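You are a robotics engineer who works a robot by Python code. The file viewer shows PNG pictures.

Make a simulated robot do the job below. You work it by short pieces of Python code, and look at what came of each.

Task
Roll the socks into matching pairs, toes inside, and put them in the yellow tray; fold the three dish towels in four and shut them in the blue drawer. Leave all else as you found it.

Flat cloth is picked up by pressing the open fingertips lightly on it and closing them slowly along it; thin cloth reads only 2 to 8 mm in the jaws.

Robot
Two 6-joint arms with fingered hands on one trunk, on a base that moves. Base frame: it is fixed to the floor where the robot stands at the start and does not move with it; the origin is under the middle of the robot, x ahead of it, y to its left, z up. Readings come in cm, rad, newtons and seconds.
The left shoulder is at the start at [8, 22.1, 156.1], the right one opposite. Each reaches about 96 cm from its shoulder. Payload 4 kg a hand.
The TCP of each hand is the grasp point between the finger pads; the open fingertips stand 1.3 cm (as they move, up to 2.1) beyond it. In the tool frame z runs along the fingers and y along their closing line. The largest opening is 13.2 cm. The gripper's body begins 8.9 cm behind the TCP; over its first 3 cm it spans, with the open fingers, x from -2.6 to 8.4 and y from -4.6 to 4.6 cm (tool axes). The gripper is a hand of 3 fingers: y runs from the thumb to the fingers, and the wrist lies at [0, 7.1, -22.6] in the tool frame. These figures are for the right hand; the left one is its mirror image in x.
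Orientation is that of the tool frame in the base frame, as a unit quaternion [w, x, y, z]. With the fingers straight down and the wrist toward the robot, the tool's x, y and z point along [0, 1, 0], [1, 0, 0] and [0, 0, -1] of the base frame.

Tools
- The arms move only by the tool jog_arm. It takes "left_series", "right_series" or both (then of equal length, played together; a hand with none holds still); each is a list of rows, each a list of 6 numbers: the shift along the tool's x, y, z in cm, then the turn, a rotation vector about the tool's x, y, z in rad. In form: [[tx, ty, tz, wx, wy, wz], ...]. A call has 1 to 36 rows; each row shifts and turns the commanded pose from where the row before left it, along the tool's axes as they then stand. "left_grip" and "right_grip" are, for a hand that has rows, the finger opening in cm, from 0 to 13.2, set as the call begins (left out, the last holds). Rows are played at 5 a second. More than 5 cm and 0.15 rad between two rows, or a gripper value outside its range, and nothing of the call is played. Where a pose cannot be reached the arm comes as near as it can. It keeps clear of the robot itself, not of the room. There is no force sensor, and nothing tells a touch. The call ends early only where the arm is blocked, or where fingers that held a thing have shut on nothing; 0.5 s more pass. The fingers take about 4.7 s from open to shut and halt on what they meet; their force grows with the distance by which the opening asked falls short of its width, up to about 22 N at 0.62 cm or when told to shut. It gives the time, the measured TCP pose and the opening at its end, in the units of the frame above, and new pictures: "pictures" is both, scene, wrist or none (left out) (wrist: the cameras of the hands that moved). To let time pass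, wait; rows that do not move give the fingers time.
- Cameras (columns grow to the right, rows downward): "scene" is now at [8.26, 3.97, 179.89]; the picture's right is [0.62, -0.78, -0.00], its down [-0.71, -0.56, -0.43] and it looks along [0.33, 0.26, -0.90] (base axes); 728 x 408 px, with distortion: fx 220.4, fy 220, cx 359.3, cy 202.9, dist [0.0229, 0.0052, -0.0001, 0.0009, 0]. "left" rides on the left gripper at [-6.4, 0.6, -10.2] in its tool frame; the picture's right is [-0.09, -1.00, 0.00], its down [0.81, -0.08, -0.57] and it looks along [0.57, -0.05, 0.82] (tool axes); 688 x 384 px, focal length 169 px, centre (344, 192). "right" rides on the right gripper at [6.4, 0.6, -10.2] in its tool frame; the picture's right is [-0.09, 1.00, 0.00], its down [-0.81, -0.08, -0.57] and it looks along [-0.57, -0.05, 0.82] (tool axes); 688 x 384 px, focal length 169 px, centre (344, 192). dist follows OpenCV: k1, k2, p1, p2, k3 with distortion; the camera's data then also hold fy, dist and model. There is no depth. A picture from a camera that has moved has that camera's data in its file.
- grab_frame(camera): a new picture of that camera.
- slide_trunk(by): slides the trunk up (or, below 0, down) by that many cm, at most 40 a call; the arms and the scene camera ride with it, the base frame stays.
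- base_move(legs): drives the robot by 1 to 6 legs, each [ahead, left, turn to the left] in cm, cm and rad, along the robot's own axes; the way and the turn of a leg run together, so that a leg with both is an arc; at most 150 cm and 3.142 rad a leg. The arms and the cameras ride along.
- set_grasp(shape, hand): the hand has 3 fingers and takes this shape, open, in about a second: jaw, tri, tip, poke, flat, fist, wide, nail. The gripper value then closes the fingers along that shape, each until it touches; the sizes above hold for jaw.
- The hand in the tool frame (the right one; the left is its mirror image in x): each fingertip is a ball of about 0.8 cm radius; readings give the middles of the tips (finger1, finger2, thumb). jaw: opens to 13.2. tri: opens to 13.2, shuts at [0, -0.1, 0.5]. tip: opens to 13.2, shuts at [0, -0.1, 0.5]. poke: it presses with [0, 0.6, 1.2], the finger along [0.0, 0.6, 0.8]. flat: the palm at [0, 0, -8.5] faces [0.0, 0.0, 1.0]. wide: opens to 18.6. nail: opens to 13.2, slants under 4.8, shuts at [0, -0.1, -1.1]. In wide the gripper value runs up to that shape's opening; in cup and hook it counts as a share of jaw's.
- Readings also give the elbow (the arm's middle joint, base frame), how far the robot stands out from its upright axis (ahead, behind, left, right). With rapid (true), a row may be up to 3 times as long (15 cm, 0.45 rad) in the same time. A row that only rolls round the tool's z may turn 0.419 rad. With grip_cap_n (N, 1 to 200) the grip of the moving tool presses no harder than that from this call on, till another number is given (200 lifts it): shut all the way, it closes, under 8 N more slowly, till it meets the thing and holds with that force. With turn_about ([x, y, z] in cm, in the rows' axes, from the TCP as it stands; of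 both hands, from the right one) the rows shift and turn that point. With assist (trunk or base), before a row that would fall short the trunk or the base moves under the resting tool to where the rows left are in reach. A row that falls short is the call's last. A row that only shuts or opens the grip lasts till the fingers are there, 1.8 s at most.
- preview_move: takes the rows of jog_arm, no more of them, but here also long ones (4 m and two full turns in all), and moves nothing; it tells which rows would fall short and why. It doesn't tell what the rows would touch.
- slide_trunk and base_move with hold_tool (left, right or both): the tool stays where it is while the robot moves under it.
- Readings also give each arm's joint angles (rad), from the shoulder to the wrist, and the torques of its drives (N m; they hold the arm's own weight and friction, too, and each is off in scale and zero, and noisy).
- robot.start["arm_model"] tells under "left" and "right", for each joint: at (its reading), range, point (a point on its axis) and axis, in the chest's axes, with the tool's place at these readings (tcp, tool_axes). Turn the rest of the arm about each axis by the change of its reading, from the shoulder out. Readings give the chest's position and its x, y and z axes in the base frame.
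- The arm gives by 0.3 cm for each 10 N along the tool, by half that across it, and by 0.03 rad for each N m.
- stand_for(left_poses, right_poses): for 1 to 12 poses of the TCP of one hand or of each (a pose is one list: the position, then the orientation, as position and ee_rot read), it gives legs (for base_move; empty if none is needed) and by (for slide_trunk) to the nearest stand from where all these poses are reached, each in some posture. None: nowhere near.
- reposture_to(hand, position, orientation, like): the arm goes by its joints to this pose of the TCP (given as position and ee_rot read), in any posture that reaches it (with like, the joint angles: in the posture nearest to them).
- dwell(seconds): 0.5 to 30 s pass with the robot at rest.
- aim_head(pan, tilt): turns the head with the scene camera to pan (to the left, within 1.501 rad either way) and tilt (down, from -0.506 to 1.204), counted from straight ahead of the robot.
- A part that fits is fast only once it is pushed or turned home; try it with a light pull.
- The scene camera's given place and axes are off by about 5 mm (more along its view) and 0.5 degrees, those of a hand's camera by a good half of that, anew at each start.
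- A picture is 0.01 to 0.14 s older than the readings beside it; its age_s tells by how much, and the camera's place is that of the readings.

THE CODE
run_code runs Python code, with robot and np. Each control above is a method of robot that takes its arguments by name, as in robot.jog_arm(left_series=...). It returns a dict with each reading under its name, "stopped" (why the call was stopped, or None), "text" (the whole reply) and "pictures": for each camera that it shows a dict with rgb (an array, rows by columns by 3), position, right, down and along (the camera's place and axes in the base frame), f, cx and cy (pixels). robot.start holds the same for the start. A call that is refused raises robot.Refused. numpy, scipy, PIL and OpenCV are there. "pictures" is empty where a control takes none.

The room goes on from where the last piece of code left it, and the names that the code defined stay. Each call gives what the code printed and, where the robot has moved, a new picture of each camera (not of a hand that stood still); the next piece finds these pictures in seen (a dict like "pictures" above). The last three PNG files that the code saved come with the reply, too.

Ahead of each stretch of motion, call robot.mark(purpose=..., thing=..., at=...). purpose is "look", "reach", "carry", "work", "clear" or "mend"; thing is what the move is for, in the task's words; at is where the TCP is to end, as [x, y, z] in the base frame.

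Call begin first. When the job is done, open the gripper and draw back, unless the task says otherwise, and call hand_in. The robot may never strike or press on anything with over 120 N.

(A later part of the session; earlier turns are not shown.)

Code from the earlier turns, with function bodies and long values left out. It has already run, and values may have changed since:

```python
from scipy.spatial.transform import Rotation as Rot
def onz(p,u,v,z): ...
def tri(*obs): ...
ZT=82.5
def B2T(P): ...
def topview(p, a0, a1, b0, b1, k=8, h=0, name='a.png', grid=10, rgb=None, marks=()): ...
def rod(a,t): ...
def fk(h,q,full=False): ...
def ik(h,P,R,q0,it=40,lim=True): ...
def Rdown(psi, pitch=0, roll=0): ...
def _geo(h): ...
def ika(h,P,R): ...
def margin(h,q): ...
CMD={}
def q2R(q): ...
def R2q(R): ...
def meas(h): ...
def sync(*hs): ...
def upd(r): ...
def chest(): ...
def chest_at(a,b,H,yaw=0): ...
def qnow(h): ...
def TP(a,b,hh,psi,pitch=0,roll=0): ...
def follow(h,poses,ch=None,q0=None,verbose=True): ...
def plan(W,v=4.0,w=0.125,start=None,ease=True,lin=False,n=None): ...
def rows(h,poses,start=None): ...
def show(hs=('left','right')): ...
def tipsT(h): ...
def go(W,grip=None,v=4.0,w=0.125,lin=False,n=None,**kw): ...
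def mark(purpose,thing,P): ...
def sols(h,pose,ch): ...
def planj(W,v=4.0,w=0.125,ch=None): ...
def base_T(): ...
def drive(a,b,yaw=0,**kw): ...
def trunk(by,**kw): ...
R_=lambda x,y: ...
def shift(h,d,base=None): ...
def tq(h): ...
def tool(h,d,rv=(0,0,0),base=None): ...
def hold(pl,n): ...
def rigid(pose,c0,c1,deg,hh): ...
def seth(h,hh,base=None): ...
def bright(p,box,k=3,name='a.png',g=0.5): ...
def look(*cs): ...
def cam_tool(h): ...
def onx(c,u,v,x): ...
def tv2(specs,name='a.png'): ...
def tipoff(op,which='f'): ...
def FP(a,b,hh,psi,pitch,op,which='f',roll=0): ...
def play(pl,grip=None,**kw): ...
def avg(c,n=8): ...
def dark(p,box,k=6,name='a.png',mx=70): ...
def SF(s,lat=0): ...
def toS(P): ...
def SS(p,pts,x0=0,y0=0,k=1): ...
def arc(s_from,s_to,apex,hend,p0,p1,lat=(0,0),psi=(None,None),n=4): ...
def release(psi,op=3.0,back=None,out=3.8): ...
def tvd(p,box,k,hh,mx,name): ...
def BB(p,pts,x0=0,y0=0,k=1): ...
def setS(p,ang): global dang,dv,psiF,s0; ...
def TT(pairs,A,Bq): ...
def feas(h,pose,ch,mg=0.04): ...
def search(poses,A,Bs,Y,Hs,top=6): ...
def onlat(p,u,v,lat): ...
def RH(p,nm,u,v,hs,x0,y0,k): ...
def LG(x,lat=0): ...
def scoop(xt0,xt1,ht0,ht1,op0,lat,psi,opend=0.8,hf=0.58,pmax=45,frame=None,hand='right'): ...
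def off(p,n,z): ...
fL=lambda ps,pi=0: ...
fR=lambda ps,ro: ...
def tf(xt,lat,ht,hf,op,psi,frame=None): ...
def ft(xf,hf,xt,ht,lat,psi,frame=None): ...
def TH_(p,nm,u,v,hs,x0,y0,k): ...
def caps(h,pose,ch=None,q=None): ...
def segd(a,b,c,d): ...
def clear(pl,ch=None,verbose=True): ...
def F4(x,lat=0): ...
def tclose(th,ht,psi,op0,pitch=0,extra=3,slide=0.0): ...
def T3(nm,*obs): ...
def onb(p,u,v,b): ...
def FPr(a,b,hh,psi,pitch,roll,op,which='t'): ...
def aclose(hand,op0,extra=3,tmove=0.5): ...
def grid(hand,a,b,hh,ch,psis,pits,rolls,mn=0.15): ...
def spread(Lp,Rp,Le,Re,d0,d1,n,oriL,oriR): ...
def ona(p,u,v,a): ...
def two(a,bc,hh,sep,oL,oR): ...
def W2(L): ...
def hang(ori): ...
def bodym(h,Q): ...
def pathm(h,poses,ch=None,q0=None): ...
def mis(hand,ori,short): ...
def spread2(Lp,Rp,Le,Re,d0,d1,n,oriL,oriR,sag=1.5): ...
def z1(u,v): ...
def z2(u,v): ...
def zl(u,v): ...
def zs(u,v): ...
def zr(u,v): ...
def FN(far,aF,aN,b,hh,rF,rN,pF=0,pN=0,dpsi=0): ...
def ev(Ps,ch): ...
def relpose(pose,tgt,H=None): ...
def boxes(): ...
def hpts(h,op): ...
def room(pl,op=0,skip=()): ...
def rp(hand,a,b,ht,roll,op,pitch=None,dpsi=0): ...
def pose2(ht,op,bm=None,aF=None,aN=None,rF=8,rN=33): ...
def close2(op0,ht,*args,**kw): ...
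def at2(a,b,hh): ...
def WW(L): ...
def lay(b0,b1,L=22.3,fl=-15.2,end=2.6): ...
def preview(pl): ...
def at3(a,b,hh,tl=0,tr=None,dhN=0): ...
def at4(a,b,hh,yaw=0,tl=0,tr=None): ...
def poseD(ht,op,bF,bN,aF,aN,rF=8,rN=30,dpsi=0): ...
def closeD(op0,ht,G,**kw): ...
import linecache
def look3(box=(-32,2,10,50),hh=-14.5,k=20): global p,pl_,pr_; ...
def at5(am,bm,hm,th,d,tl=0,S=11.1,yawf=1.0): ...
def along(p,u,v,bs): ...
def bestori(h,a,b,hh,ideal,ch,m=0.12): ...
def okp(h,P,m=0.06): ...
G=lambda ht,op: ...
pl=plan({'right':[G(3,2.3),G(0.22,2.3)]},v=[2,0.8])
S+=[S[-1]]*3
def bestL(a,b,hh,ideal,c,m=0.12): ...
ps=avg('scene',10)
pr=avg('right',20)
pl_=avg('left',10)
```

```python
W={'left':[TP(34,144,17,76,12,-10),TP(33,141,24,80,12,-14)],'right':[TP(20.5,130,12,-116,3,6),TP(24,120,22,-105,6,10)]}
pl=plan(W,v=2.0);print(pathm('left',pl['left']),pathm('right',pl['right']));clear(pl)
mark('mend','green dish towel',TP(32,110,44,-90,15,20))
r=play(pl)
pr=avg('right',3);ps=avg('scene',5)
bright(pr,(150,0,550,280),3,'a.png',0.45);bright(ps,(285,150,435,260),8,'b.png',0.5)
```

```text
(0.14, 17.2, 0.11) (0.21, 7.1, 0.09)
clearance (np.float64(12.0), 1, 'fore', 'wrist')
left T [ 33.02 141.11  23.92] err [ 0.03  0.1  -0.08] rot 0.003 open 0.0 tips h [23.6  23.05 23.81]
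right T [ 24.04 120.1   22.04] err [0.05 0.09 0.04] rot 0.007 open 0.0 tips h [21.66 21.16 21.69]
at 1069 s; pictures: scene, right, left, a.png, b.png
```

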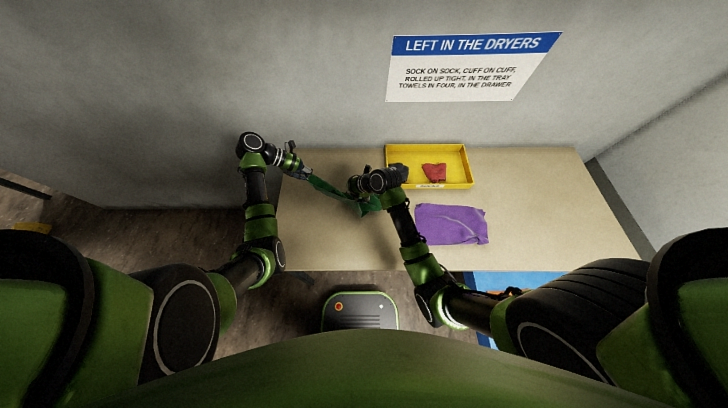

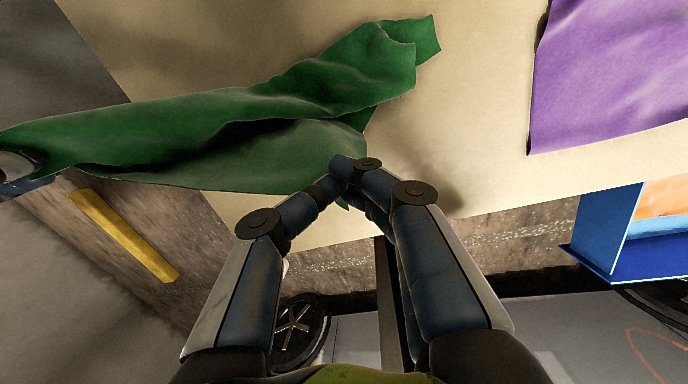

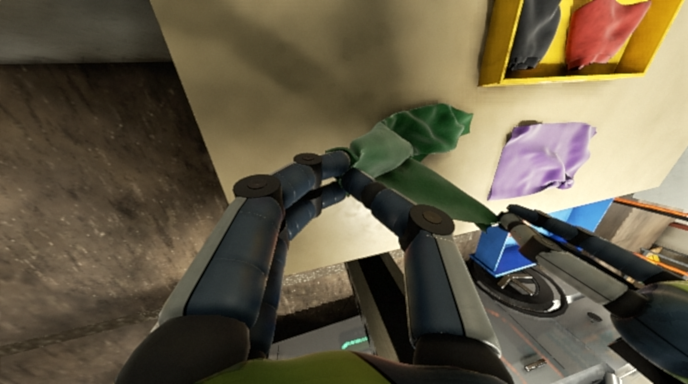

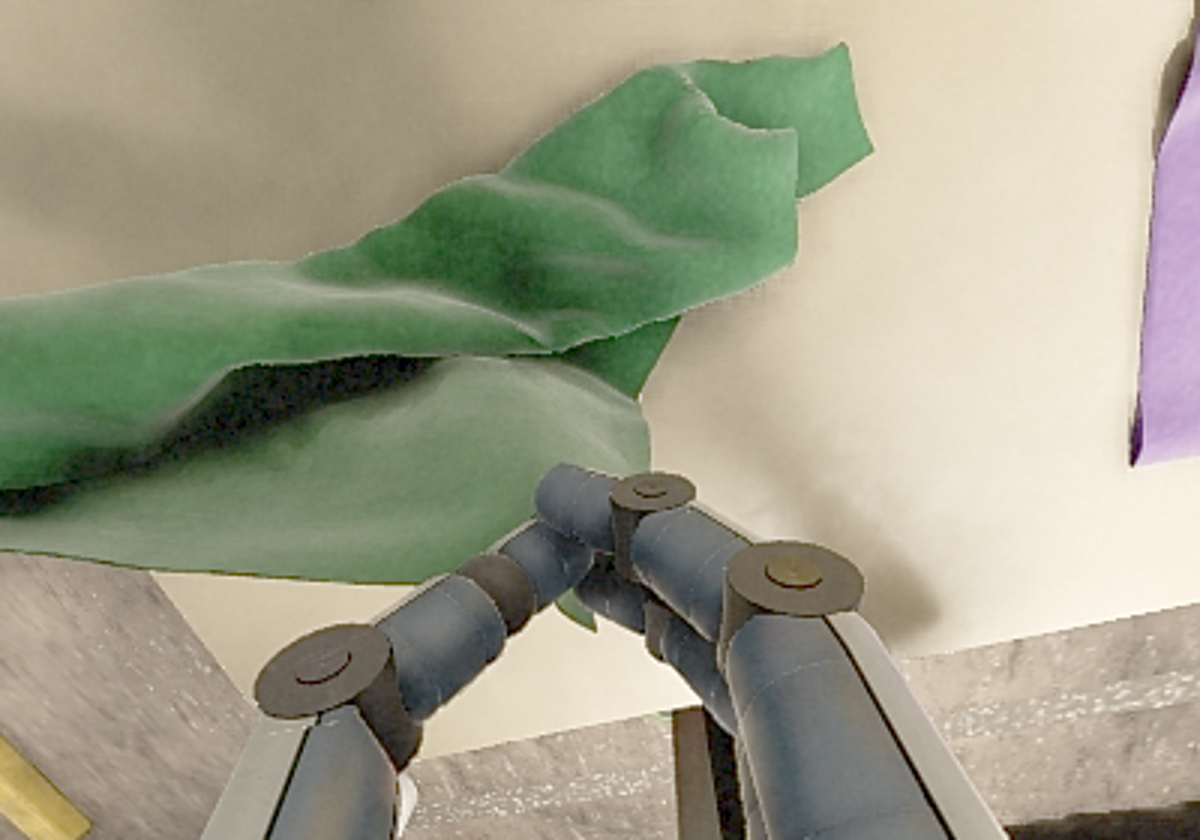

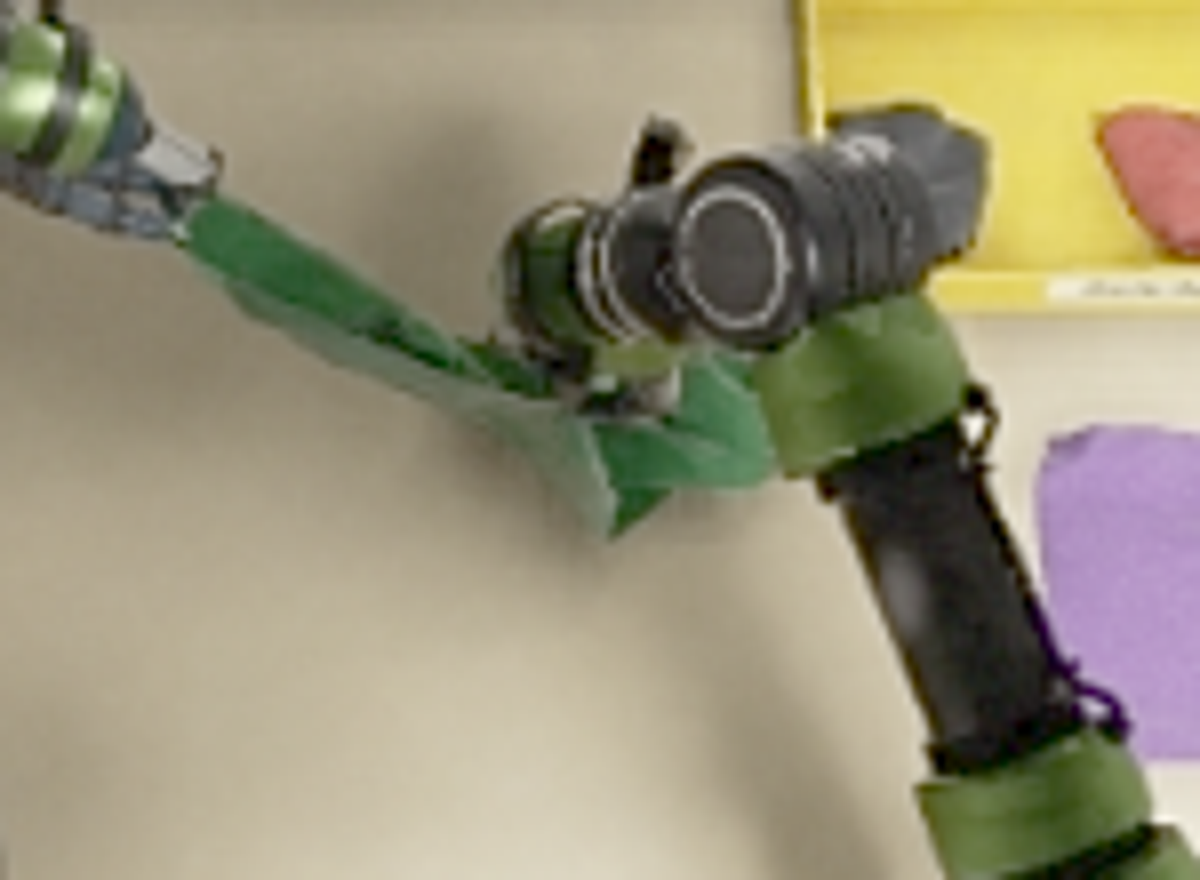

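```python
bc=123.5;sep=26.6
W={'left':[TP(32,138.5,34,86,14,-20),TP(31,bc+sep/2,45,88,22,-28)],'right':[TP(28,113.5,34,-96,12,16),TP(31,bc-sep/2,45,-90,20,24)]}
pl=plan(W,v=2.0);print(pathm('left',pl['left']),pathm('right',pl['right']));clear(pl)
r=play(pl);upd(robot.dwell(seconds=1.5))
pr=avg('right',4);ps=avg('scene',8);pl_=avg('left',4)
bright(pr,(0,30,450,260),3,'a.png',0.45);bright(ps,(290,125,430,225),9,'b.png',0.5);bright(pl_,(280,70,688,250),3,'c.png',0.45)
```

```text
(0.15, 15.1, 0.05) (0.31, 7.4, 0.04)
clearance (np.float64(17.8), 0, 'fing', 'fing')
left T [ 30.99 136.87  44.97] err [-0.01  0.07 -0.03] rot 0.003 open 0.0 tips h [44.89 43.85 45.01]
right T [ 30.97 110.32  45.  ] err [-0.02  0.13  0.  ] rot 0.005 open 0.0 tips h [44.95 43.77 44.8 ]
at 1075 s; pictures: scene, right, left, a.png, b.png, c.png
```

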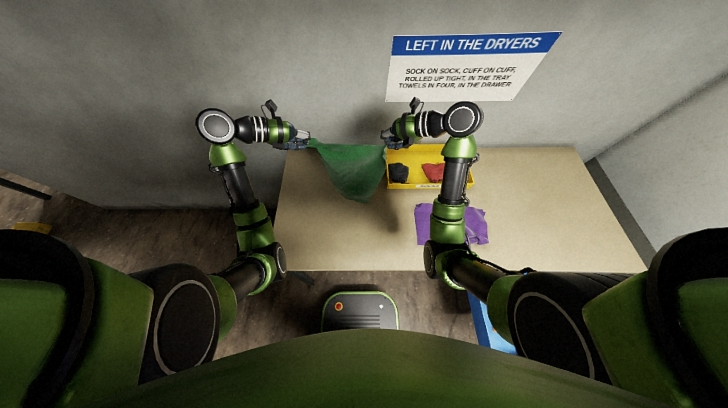

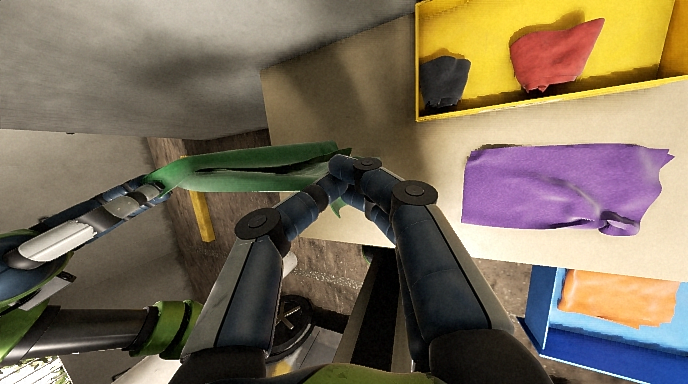

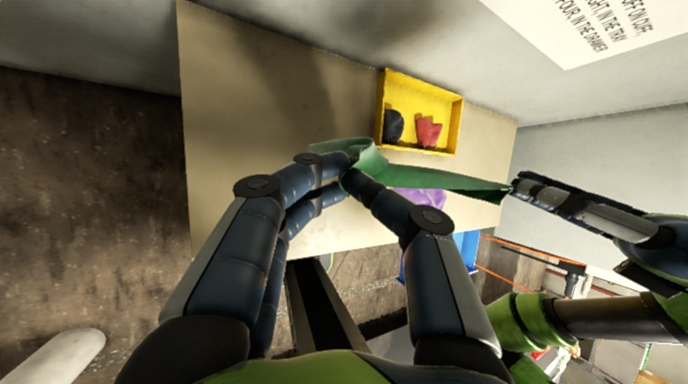

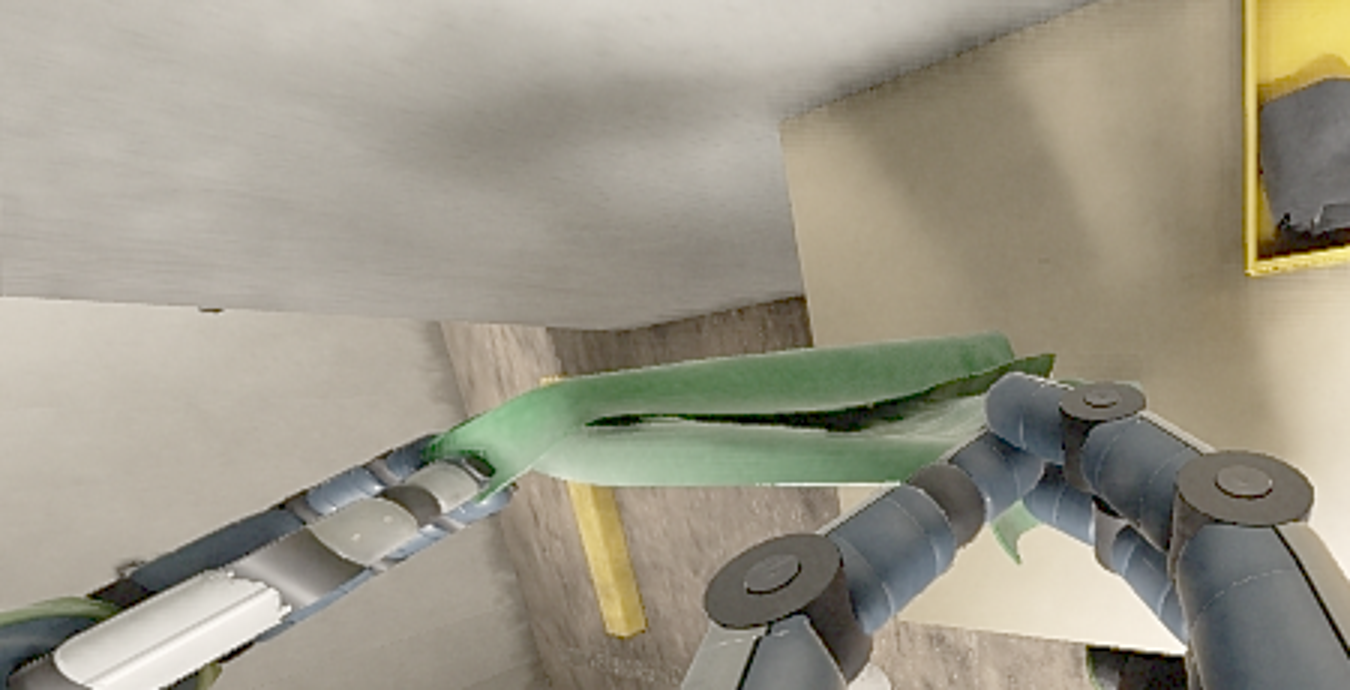

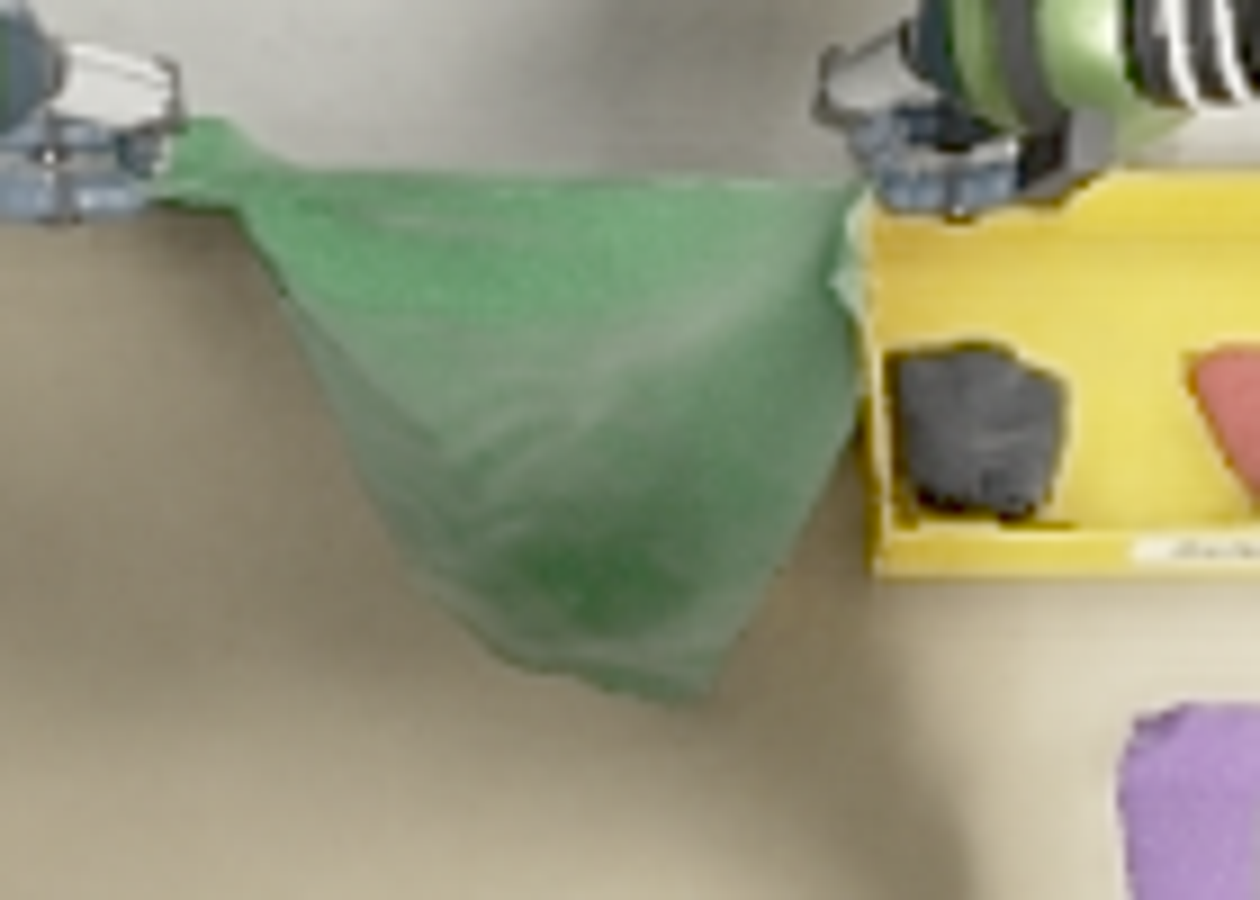

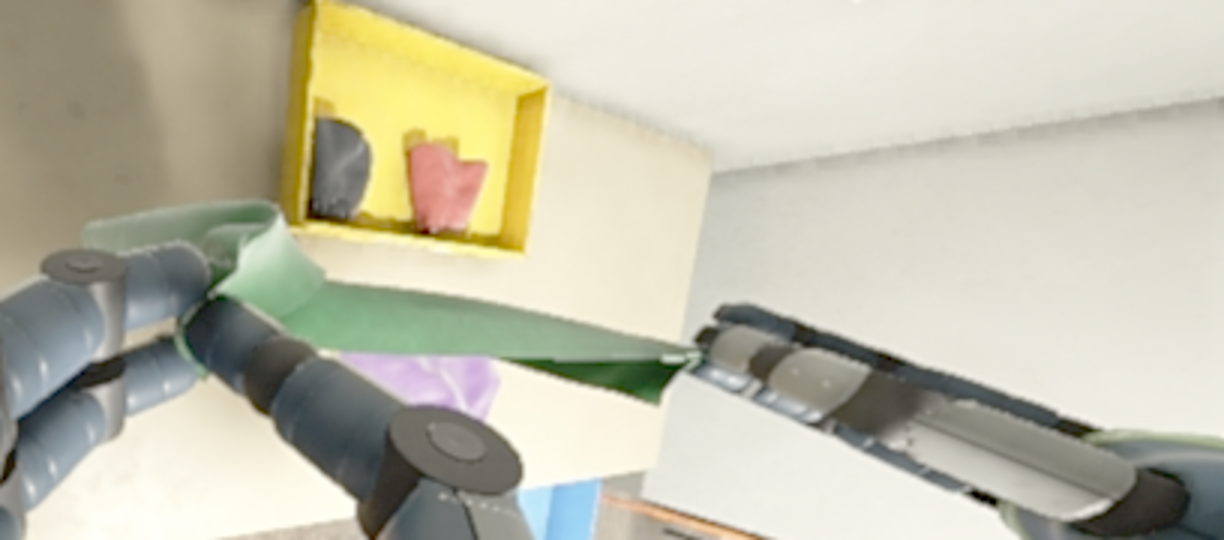

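```python
ch=chest()
for psi in (120,140,160,180):
    print(psi)
    for a,hh in [(31,45),(28,36),(20,27),(9,19),(20,17),(28,10),(32,3.5)]:
        print('  ',a,hh,[[round(float(feas('left',TP(a,137,hh,psi,pit,ro),ch)),2) for ro in (0,20)] for pit in (20,40,60)])
```

```text
120
   31 45 [[0.25, 0.14], [0.48, 0.3], [0.64, 0.39]]
   28 36 [[0.36, 0.19], [0.52, 0.3], [0.58, 0.32]]
   20 27 [[0.31, 0.23], [0.21, 0.25], [0.18, 0.2]]
   9 19 [[-0.13, 0.14], [-0.37, 0.09], [-0.32, -0.01]]
   20 17 [[0.27, 0.35], [0.23, 0.29], [0.32, 0.15]]
   28 10 [[0.77, 0.53], [0.66, 0.25], [0.23, -9.0]]
   32 3.5 [[0.45, -9.0], [-0.02, -9.0], [-9.0, -9.0]]
140
   31 45 [[0.33, 0.22], [0.35, 0.46], [0.42, 0.66]]
   28 36 [[0.41, 0.4], [0.33, 0.6], [0.21, 0.57]]
   20 27 [[0.23, 0.36], [0.0, 0.23], [-0.14, 0.18]]
   9 19 [[-0.16, -0.11], [-0.69, -0.34], [-0.83, -0.32]]
   20 17 [[0.21, 0.33], [0.02, 0.26], [-0.02, 0.32]]
   28 10 [[0.44, 0.79], [0.34, 0.63], [0.54, 0.18]]
   32 3.5 [[0.51, 0.22], [0.43, -9.0], [-9.0, -9.0]]
160
   31 45 [[0.07, -0.0], [0.21, 0.26], [0.27, 0.38]]
   28 36 [[0.16, 0.17], [0.28, 0.33], [0.19, 0.2]]
   20 27 [[0.29, 0.21], [0.13, -0.02], [-0.02, -0.15]]
   9 19 [[0.22, -0.3], [-0.29, -0.72], [-0.77, -0.84]]
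   20 17 [[0.29, 0.19], [0.15, 0.02], [0.05, -0.02]]
   28 10 [[0.3, 0.57], [0.19, 0.36], [0.28, 0.54]]
   32 3.5 [[0.14, 0.51], [0.27, 0.34], [0.05, -9.0]]
180
   31 45 [[-0.21, -0.27], [-0.26, -0.07], [-0.52, 0.23]]
   28 36 [[-0.25, -0.16], [-0.37, 0.15], [-1.44, 0.15]]
   20 27 [[-0.34, 0.02], [-0.78, 0.07], [0.15, -0.01]]
   9 19 [[-0.71, -0.16], [0.23, -0.5], [0.42, -0.75]]
   20 17 [[-0.44, 0.19], [-1.63, 0.09], [0.17, 0.06]]
   28 10 [[-0.45, 0.26], [-0.06, 0.17], [-0.02, 0.26]]
   32 3.5 [[-0.64, 0.12], [0.11, 0.29], [-0.11, -0.08]]
at 1075 s; pictures: none, as the robot has not moved
```

```python
W={'left':[TP(31,136.8,45,125,35,-10),TP(30.5,136.9,45,162,48,5)],'right':[CMD['right']]*2}
pl=plan(W,v=2.0,w=0.13);print(pathm('left',pl['left']));clear(pl)
r=play({'left':pl['left']});upd(robot.dwell(seconds=1.5))
pr=avg('right',4);ps=avg('scene',8);pl_=avg('left',4)
bright(pr,(60,80,420,240),4,'a.png',0.45);bright(ps,(290,125,430,225),9,'b.png',0.5);bright(pl_,(0,0,688,384),2,'c.png',0.45)
```

```text
(0.23, 3.3, 0.13)
clearance (np.float64(22.3), 9, 'fing', 'fing')
left T [ 30.48 136.96  44.96] err [-0.01  0.06 -0.04] rot 0.007 open 0.0 tips h [44.16 44.33 45.32]
at 1086 s; pictures: scene, left, a.png, b.png, c.png
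```

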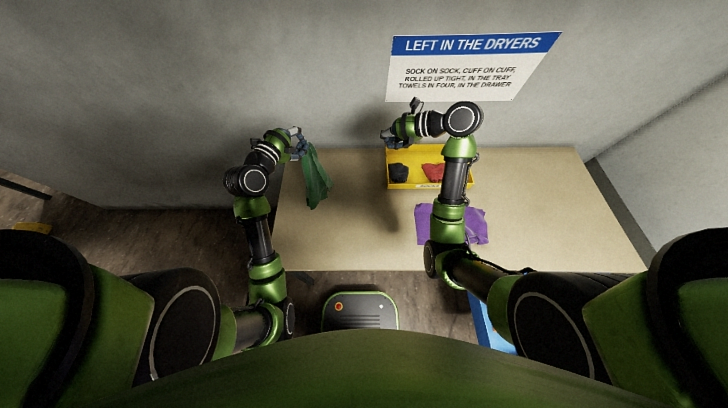

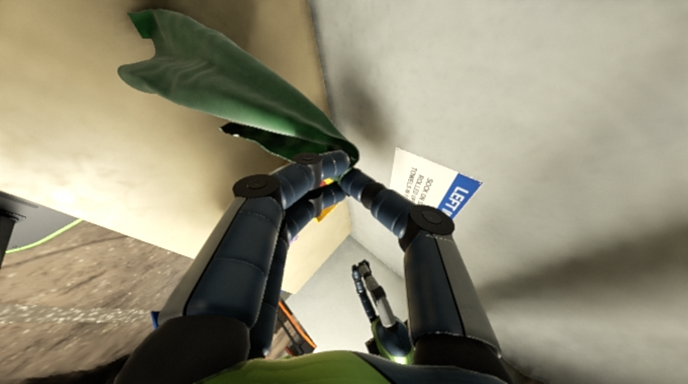

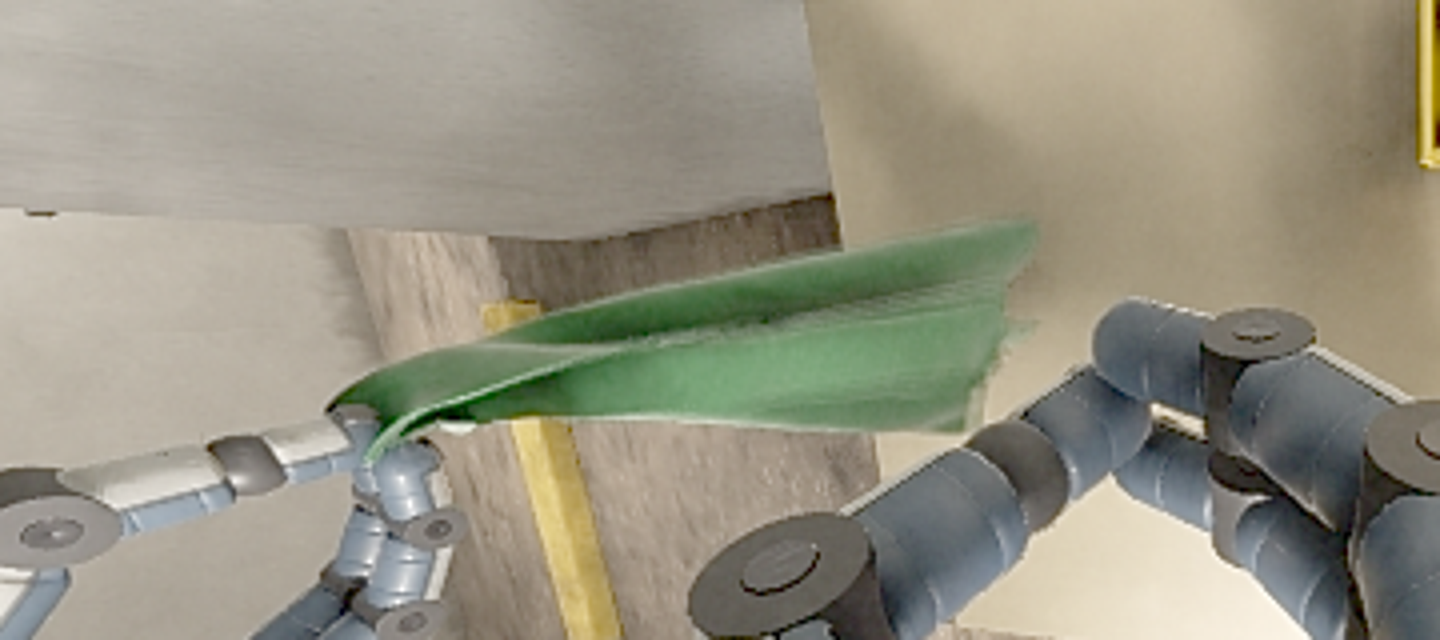

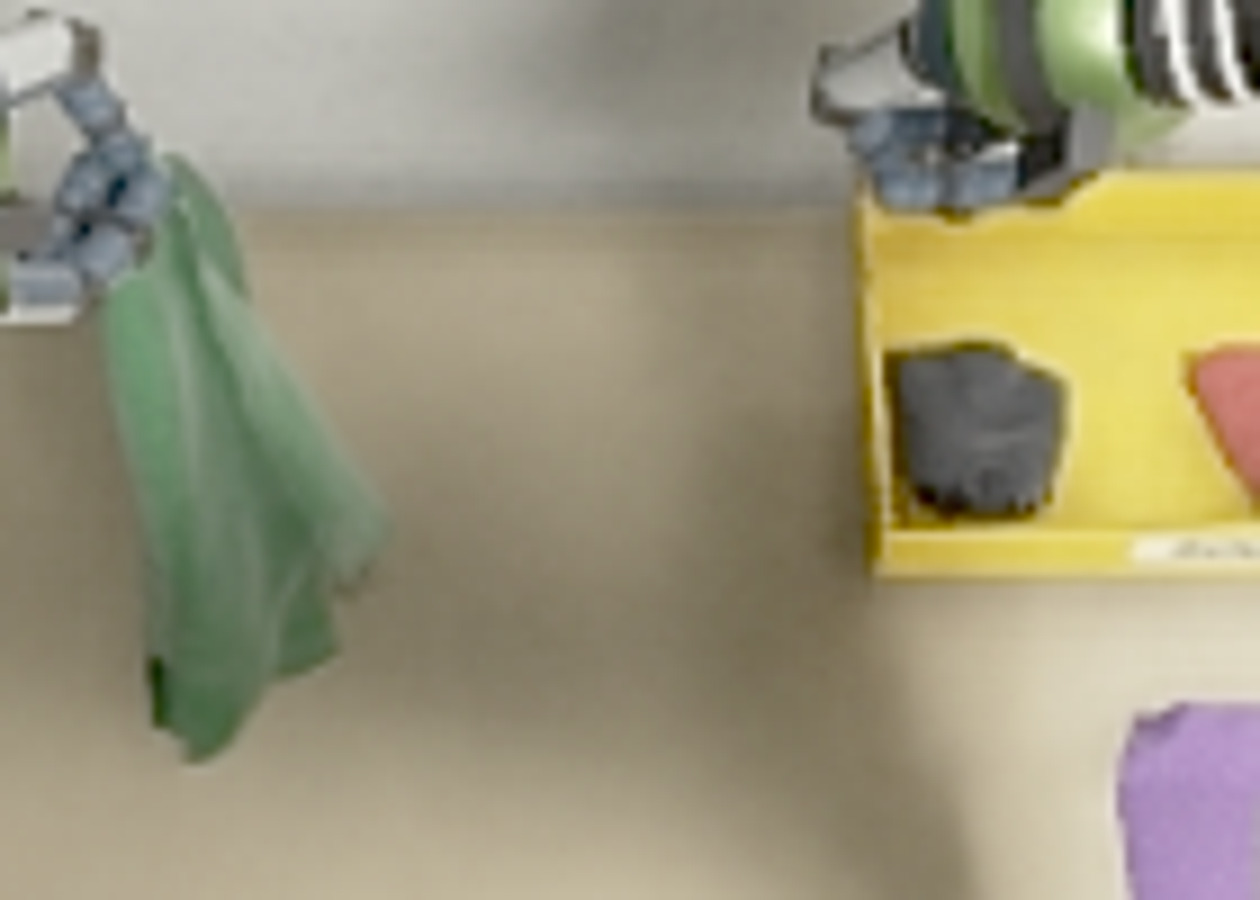

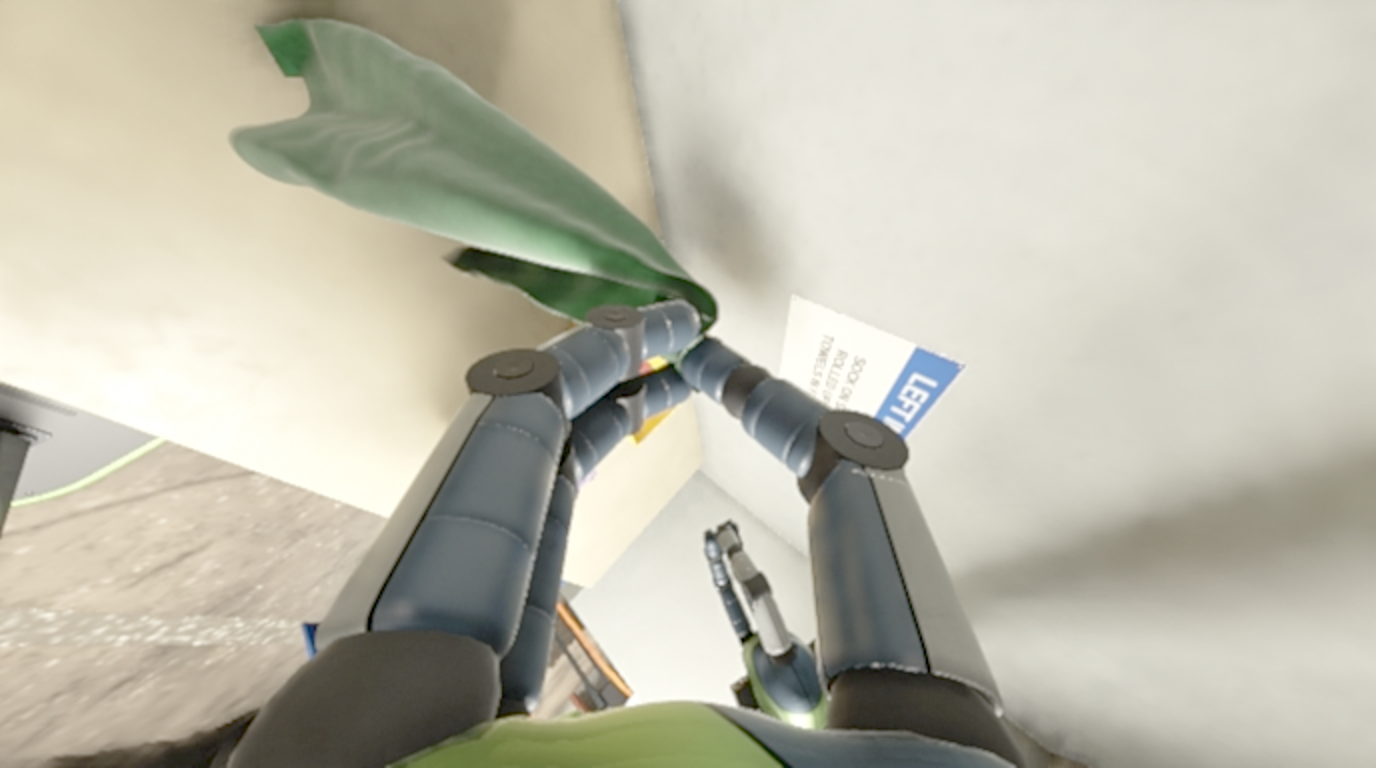

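```python
pr=avg('right',8);ps=avg('scene',12);pl_=avg('left',8)
bright(pr,(130,115,340,205),7,'a.png',0.42);bright(ps,(295,135,345,215),13,'b.png',0.5);bright(pl_,(100,0,380,190),5,'c.png',0.42)
```

```text
at 1086 s; pictures: a.png, b.png, c.png
```

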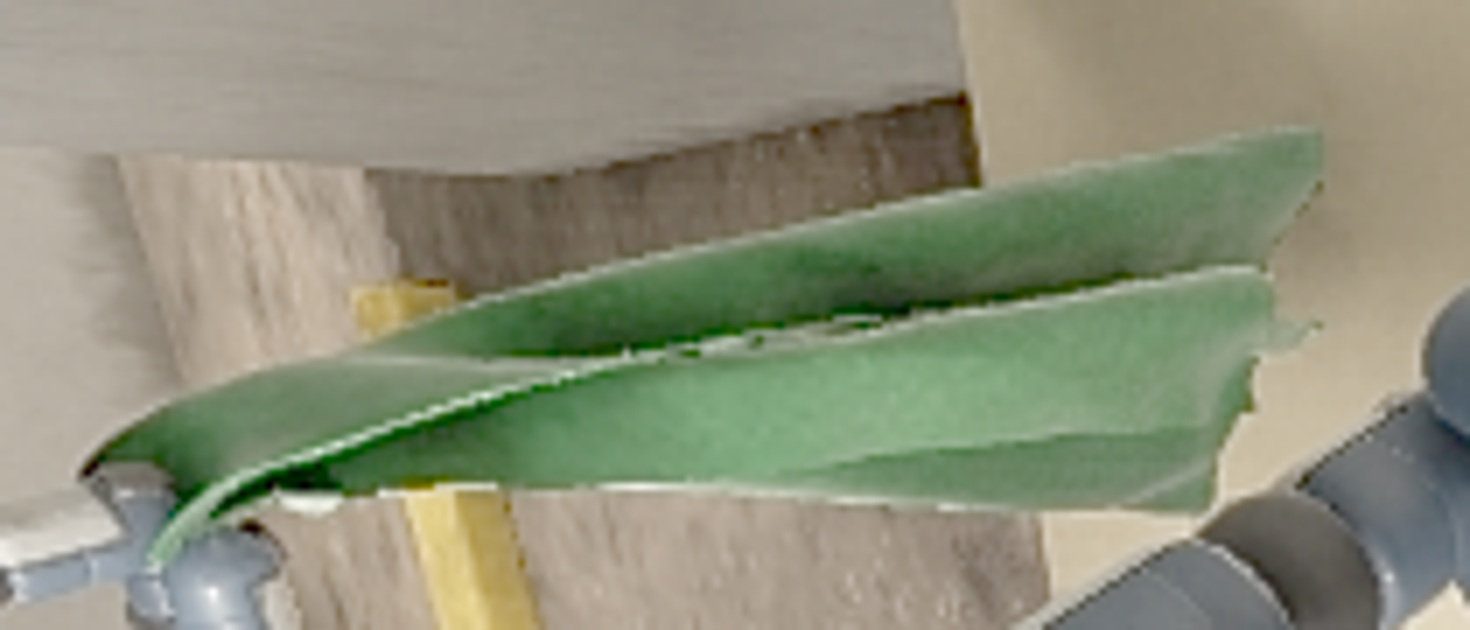

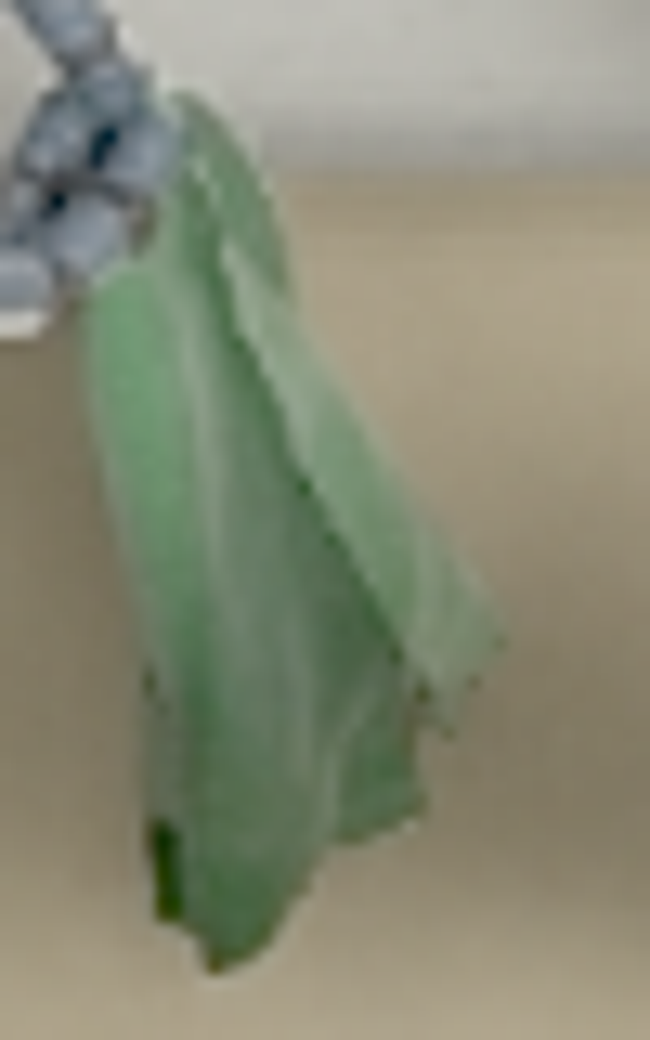

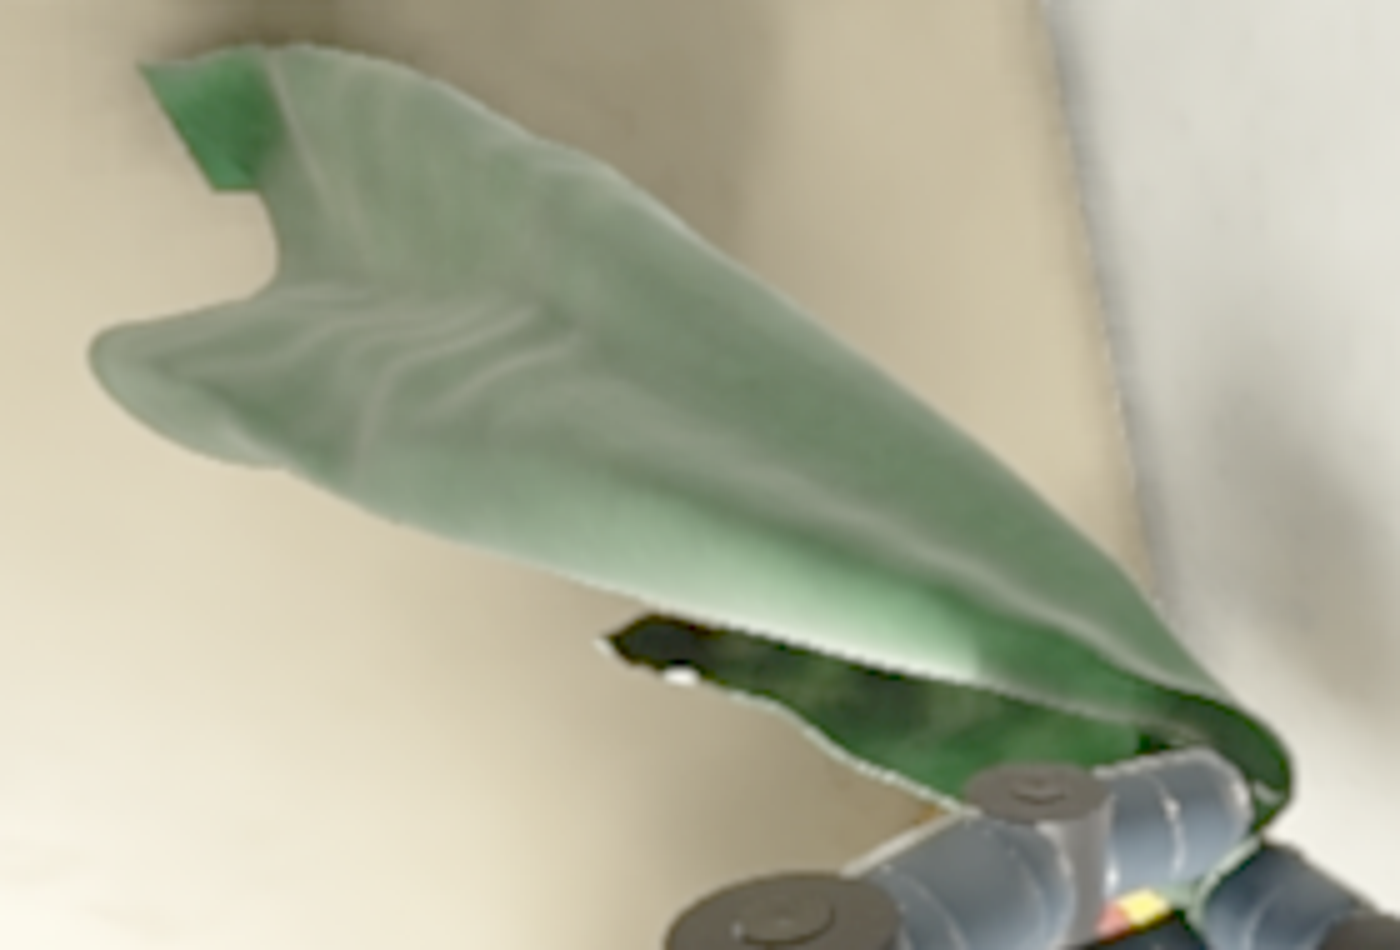

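```python
Lp=B2T(CMD['left'][0])
X=T3('C3 l-s',(pl_,220,129),(ps,295+445/13,135+730/13));print(np.linalg.norm(X-Lp))
X=T3('C3 l-r',(pl_,220,129),(pr,130+1318/7,115+325/7));print(np.linalg.norm(X-Lp))
T3('lobe far',(ps,295+505/13,135+640/13),(pr,130+1320/7,115+135/7))
T3('bottom',(pl_,100+140/5,65/5),(ps,295+160/13,135+915/13))
T3('near lobe',(pl_,100+90/5,355/5),(ps,295+215/13,135+970/13))
T3('C2?',(ps,295+425/13,135+810/13),(pr,130+1210/7,115+510/7))
print([ (u,v,[B2T(onz(ps,295+u/13,135+v/13,ZT+hh)).round(1) for hh in (10,18,26,34)]) for u,v in ((300,480),(400,660))])
```

```text
C3 l-s [ 29.5 132.   16.5] [0.22 0.22]
28.980397165212334
C3 l-r [ 31.2 130.9  13.1] [1.49 1.49]
32.50485325502656
lobe far [ 40.1 132.3   7.1] [1.3 1.3]
bottom [ 31.5 145.5  -1.4] [0.46 0.46]
near lobe [ 24.6 140.9   8.2] [0.46 0.46]
C2? [ 25.8 132.5  19.2] [0.71 0.71]
[(300, 480, [array([ 44.1, 138.9,  10. ]), array([ 38.5, 137.1,  18. ]), array([ 32.9, 135.3,  26. ]), array([ 27.3, 133.5,  34. ])]), (400, 660, [array([ 36.3, 134.7,  10. ]), array([ 31.4, 133.3,  18. ]), array([ 26.5, 131.9,  26. ]), array([ 21.6, 130.4,  34. ])])]
at 1086 s; pictures: none, as the robot has not moved
```

```python
ch=chest()
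for L in [(30.5,134,56,162,58,5),(30.5,134,56,150,62,0),(32,134,56,162,62,10)]: print(round(feas('left',TP(*L),ch),2))
for R in [(21,122,29,-55,0,75),(29,129,29,-60,0,78),(29,129,29,-75,0,78),(29,129,29,-90,0,78),(29,129,29,-45,0,78)]: print(pathm('right',[TP(*R)]))
W={'left':[TP(30.7,135.5,50.5,162,54,7),TP(31,134,56,162,60,10)],'right':[TP(24,113,36,-78,14,50),TP(20,120.5,29.5,-55,0,75)]}
pl=plan(W,v=2.2,w=0.13);print(pathm('left',pl['left']),pathm('right',pl['right']));clear(pl)
mark('mend','green dish towel',TP(30,129,29,-60,0,78))
r=play(pl,grip={'right':4});upd(robot.dwell(seconds=2))
pr=avg('right',5);ps=avg('scene',8);pl_=avg('left',5)
bright(pr,(180,0,500,260),4,'a.png',0.42);bright(ps,(295,115,365,225),10,'b.png',0.5);bright(pl_,(0,0,380,220),3,'c.png',0.42)
```

```text
0.09
0.14
0.17
(0.64, 5.0, 0)
(0.88, 2.9, 0)
(0.85, 3.1, 0)
(0.89, 2.9, 0)
(0.79, 6.3, 0)
(0.14, 3.3, 0.02) (0.31, 3.3, 0.2)
clearance (np.float64(21.9), 2, 'fing', 'fing')
left T [ 30.93 134.04  55.98] err [-0.07  0.05 -0.02] rot 0.007 open 0.0 tips h [55.17 55.42 56.47]
right T [ 19.96 120.58  29.57] err [-0.03  0.09  0.07] rot 0.005 open 3.95 tips h [30.6  28.3  29.43]
at 1091 s; pictures: scene, right, left, a.png, b.png, c.png
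```

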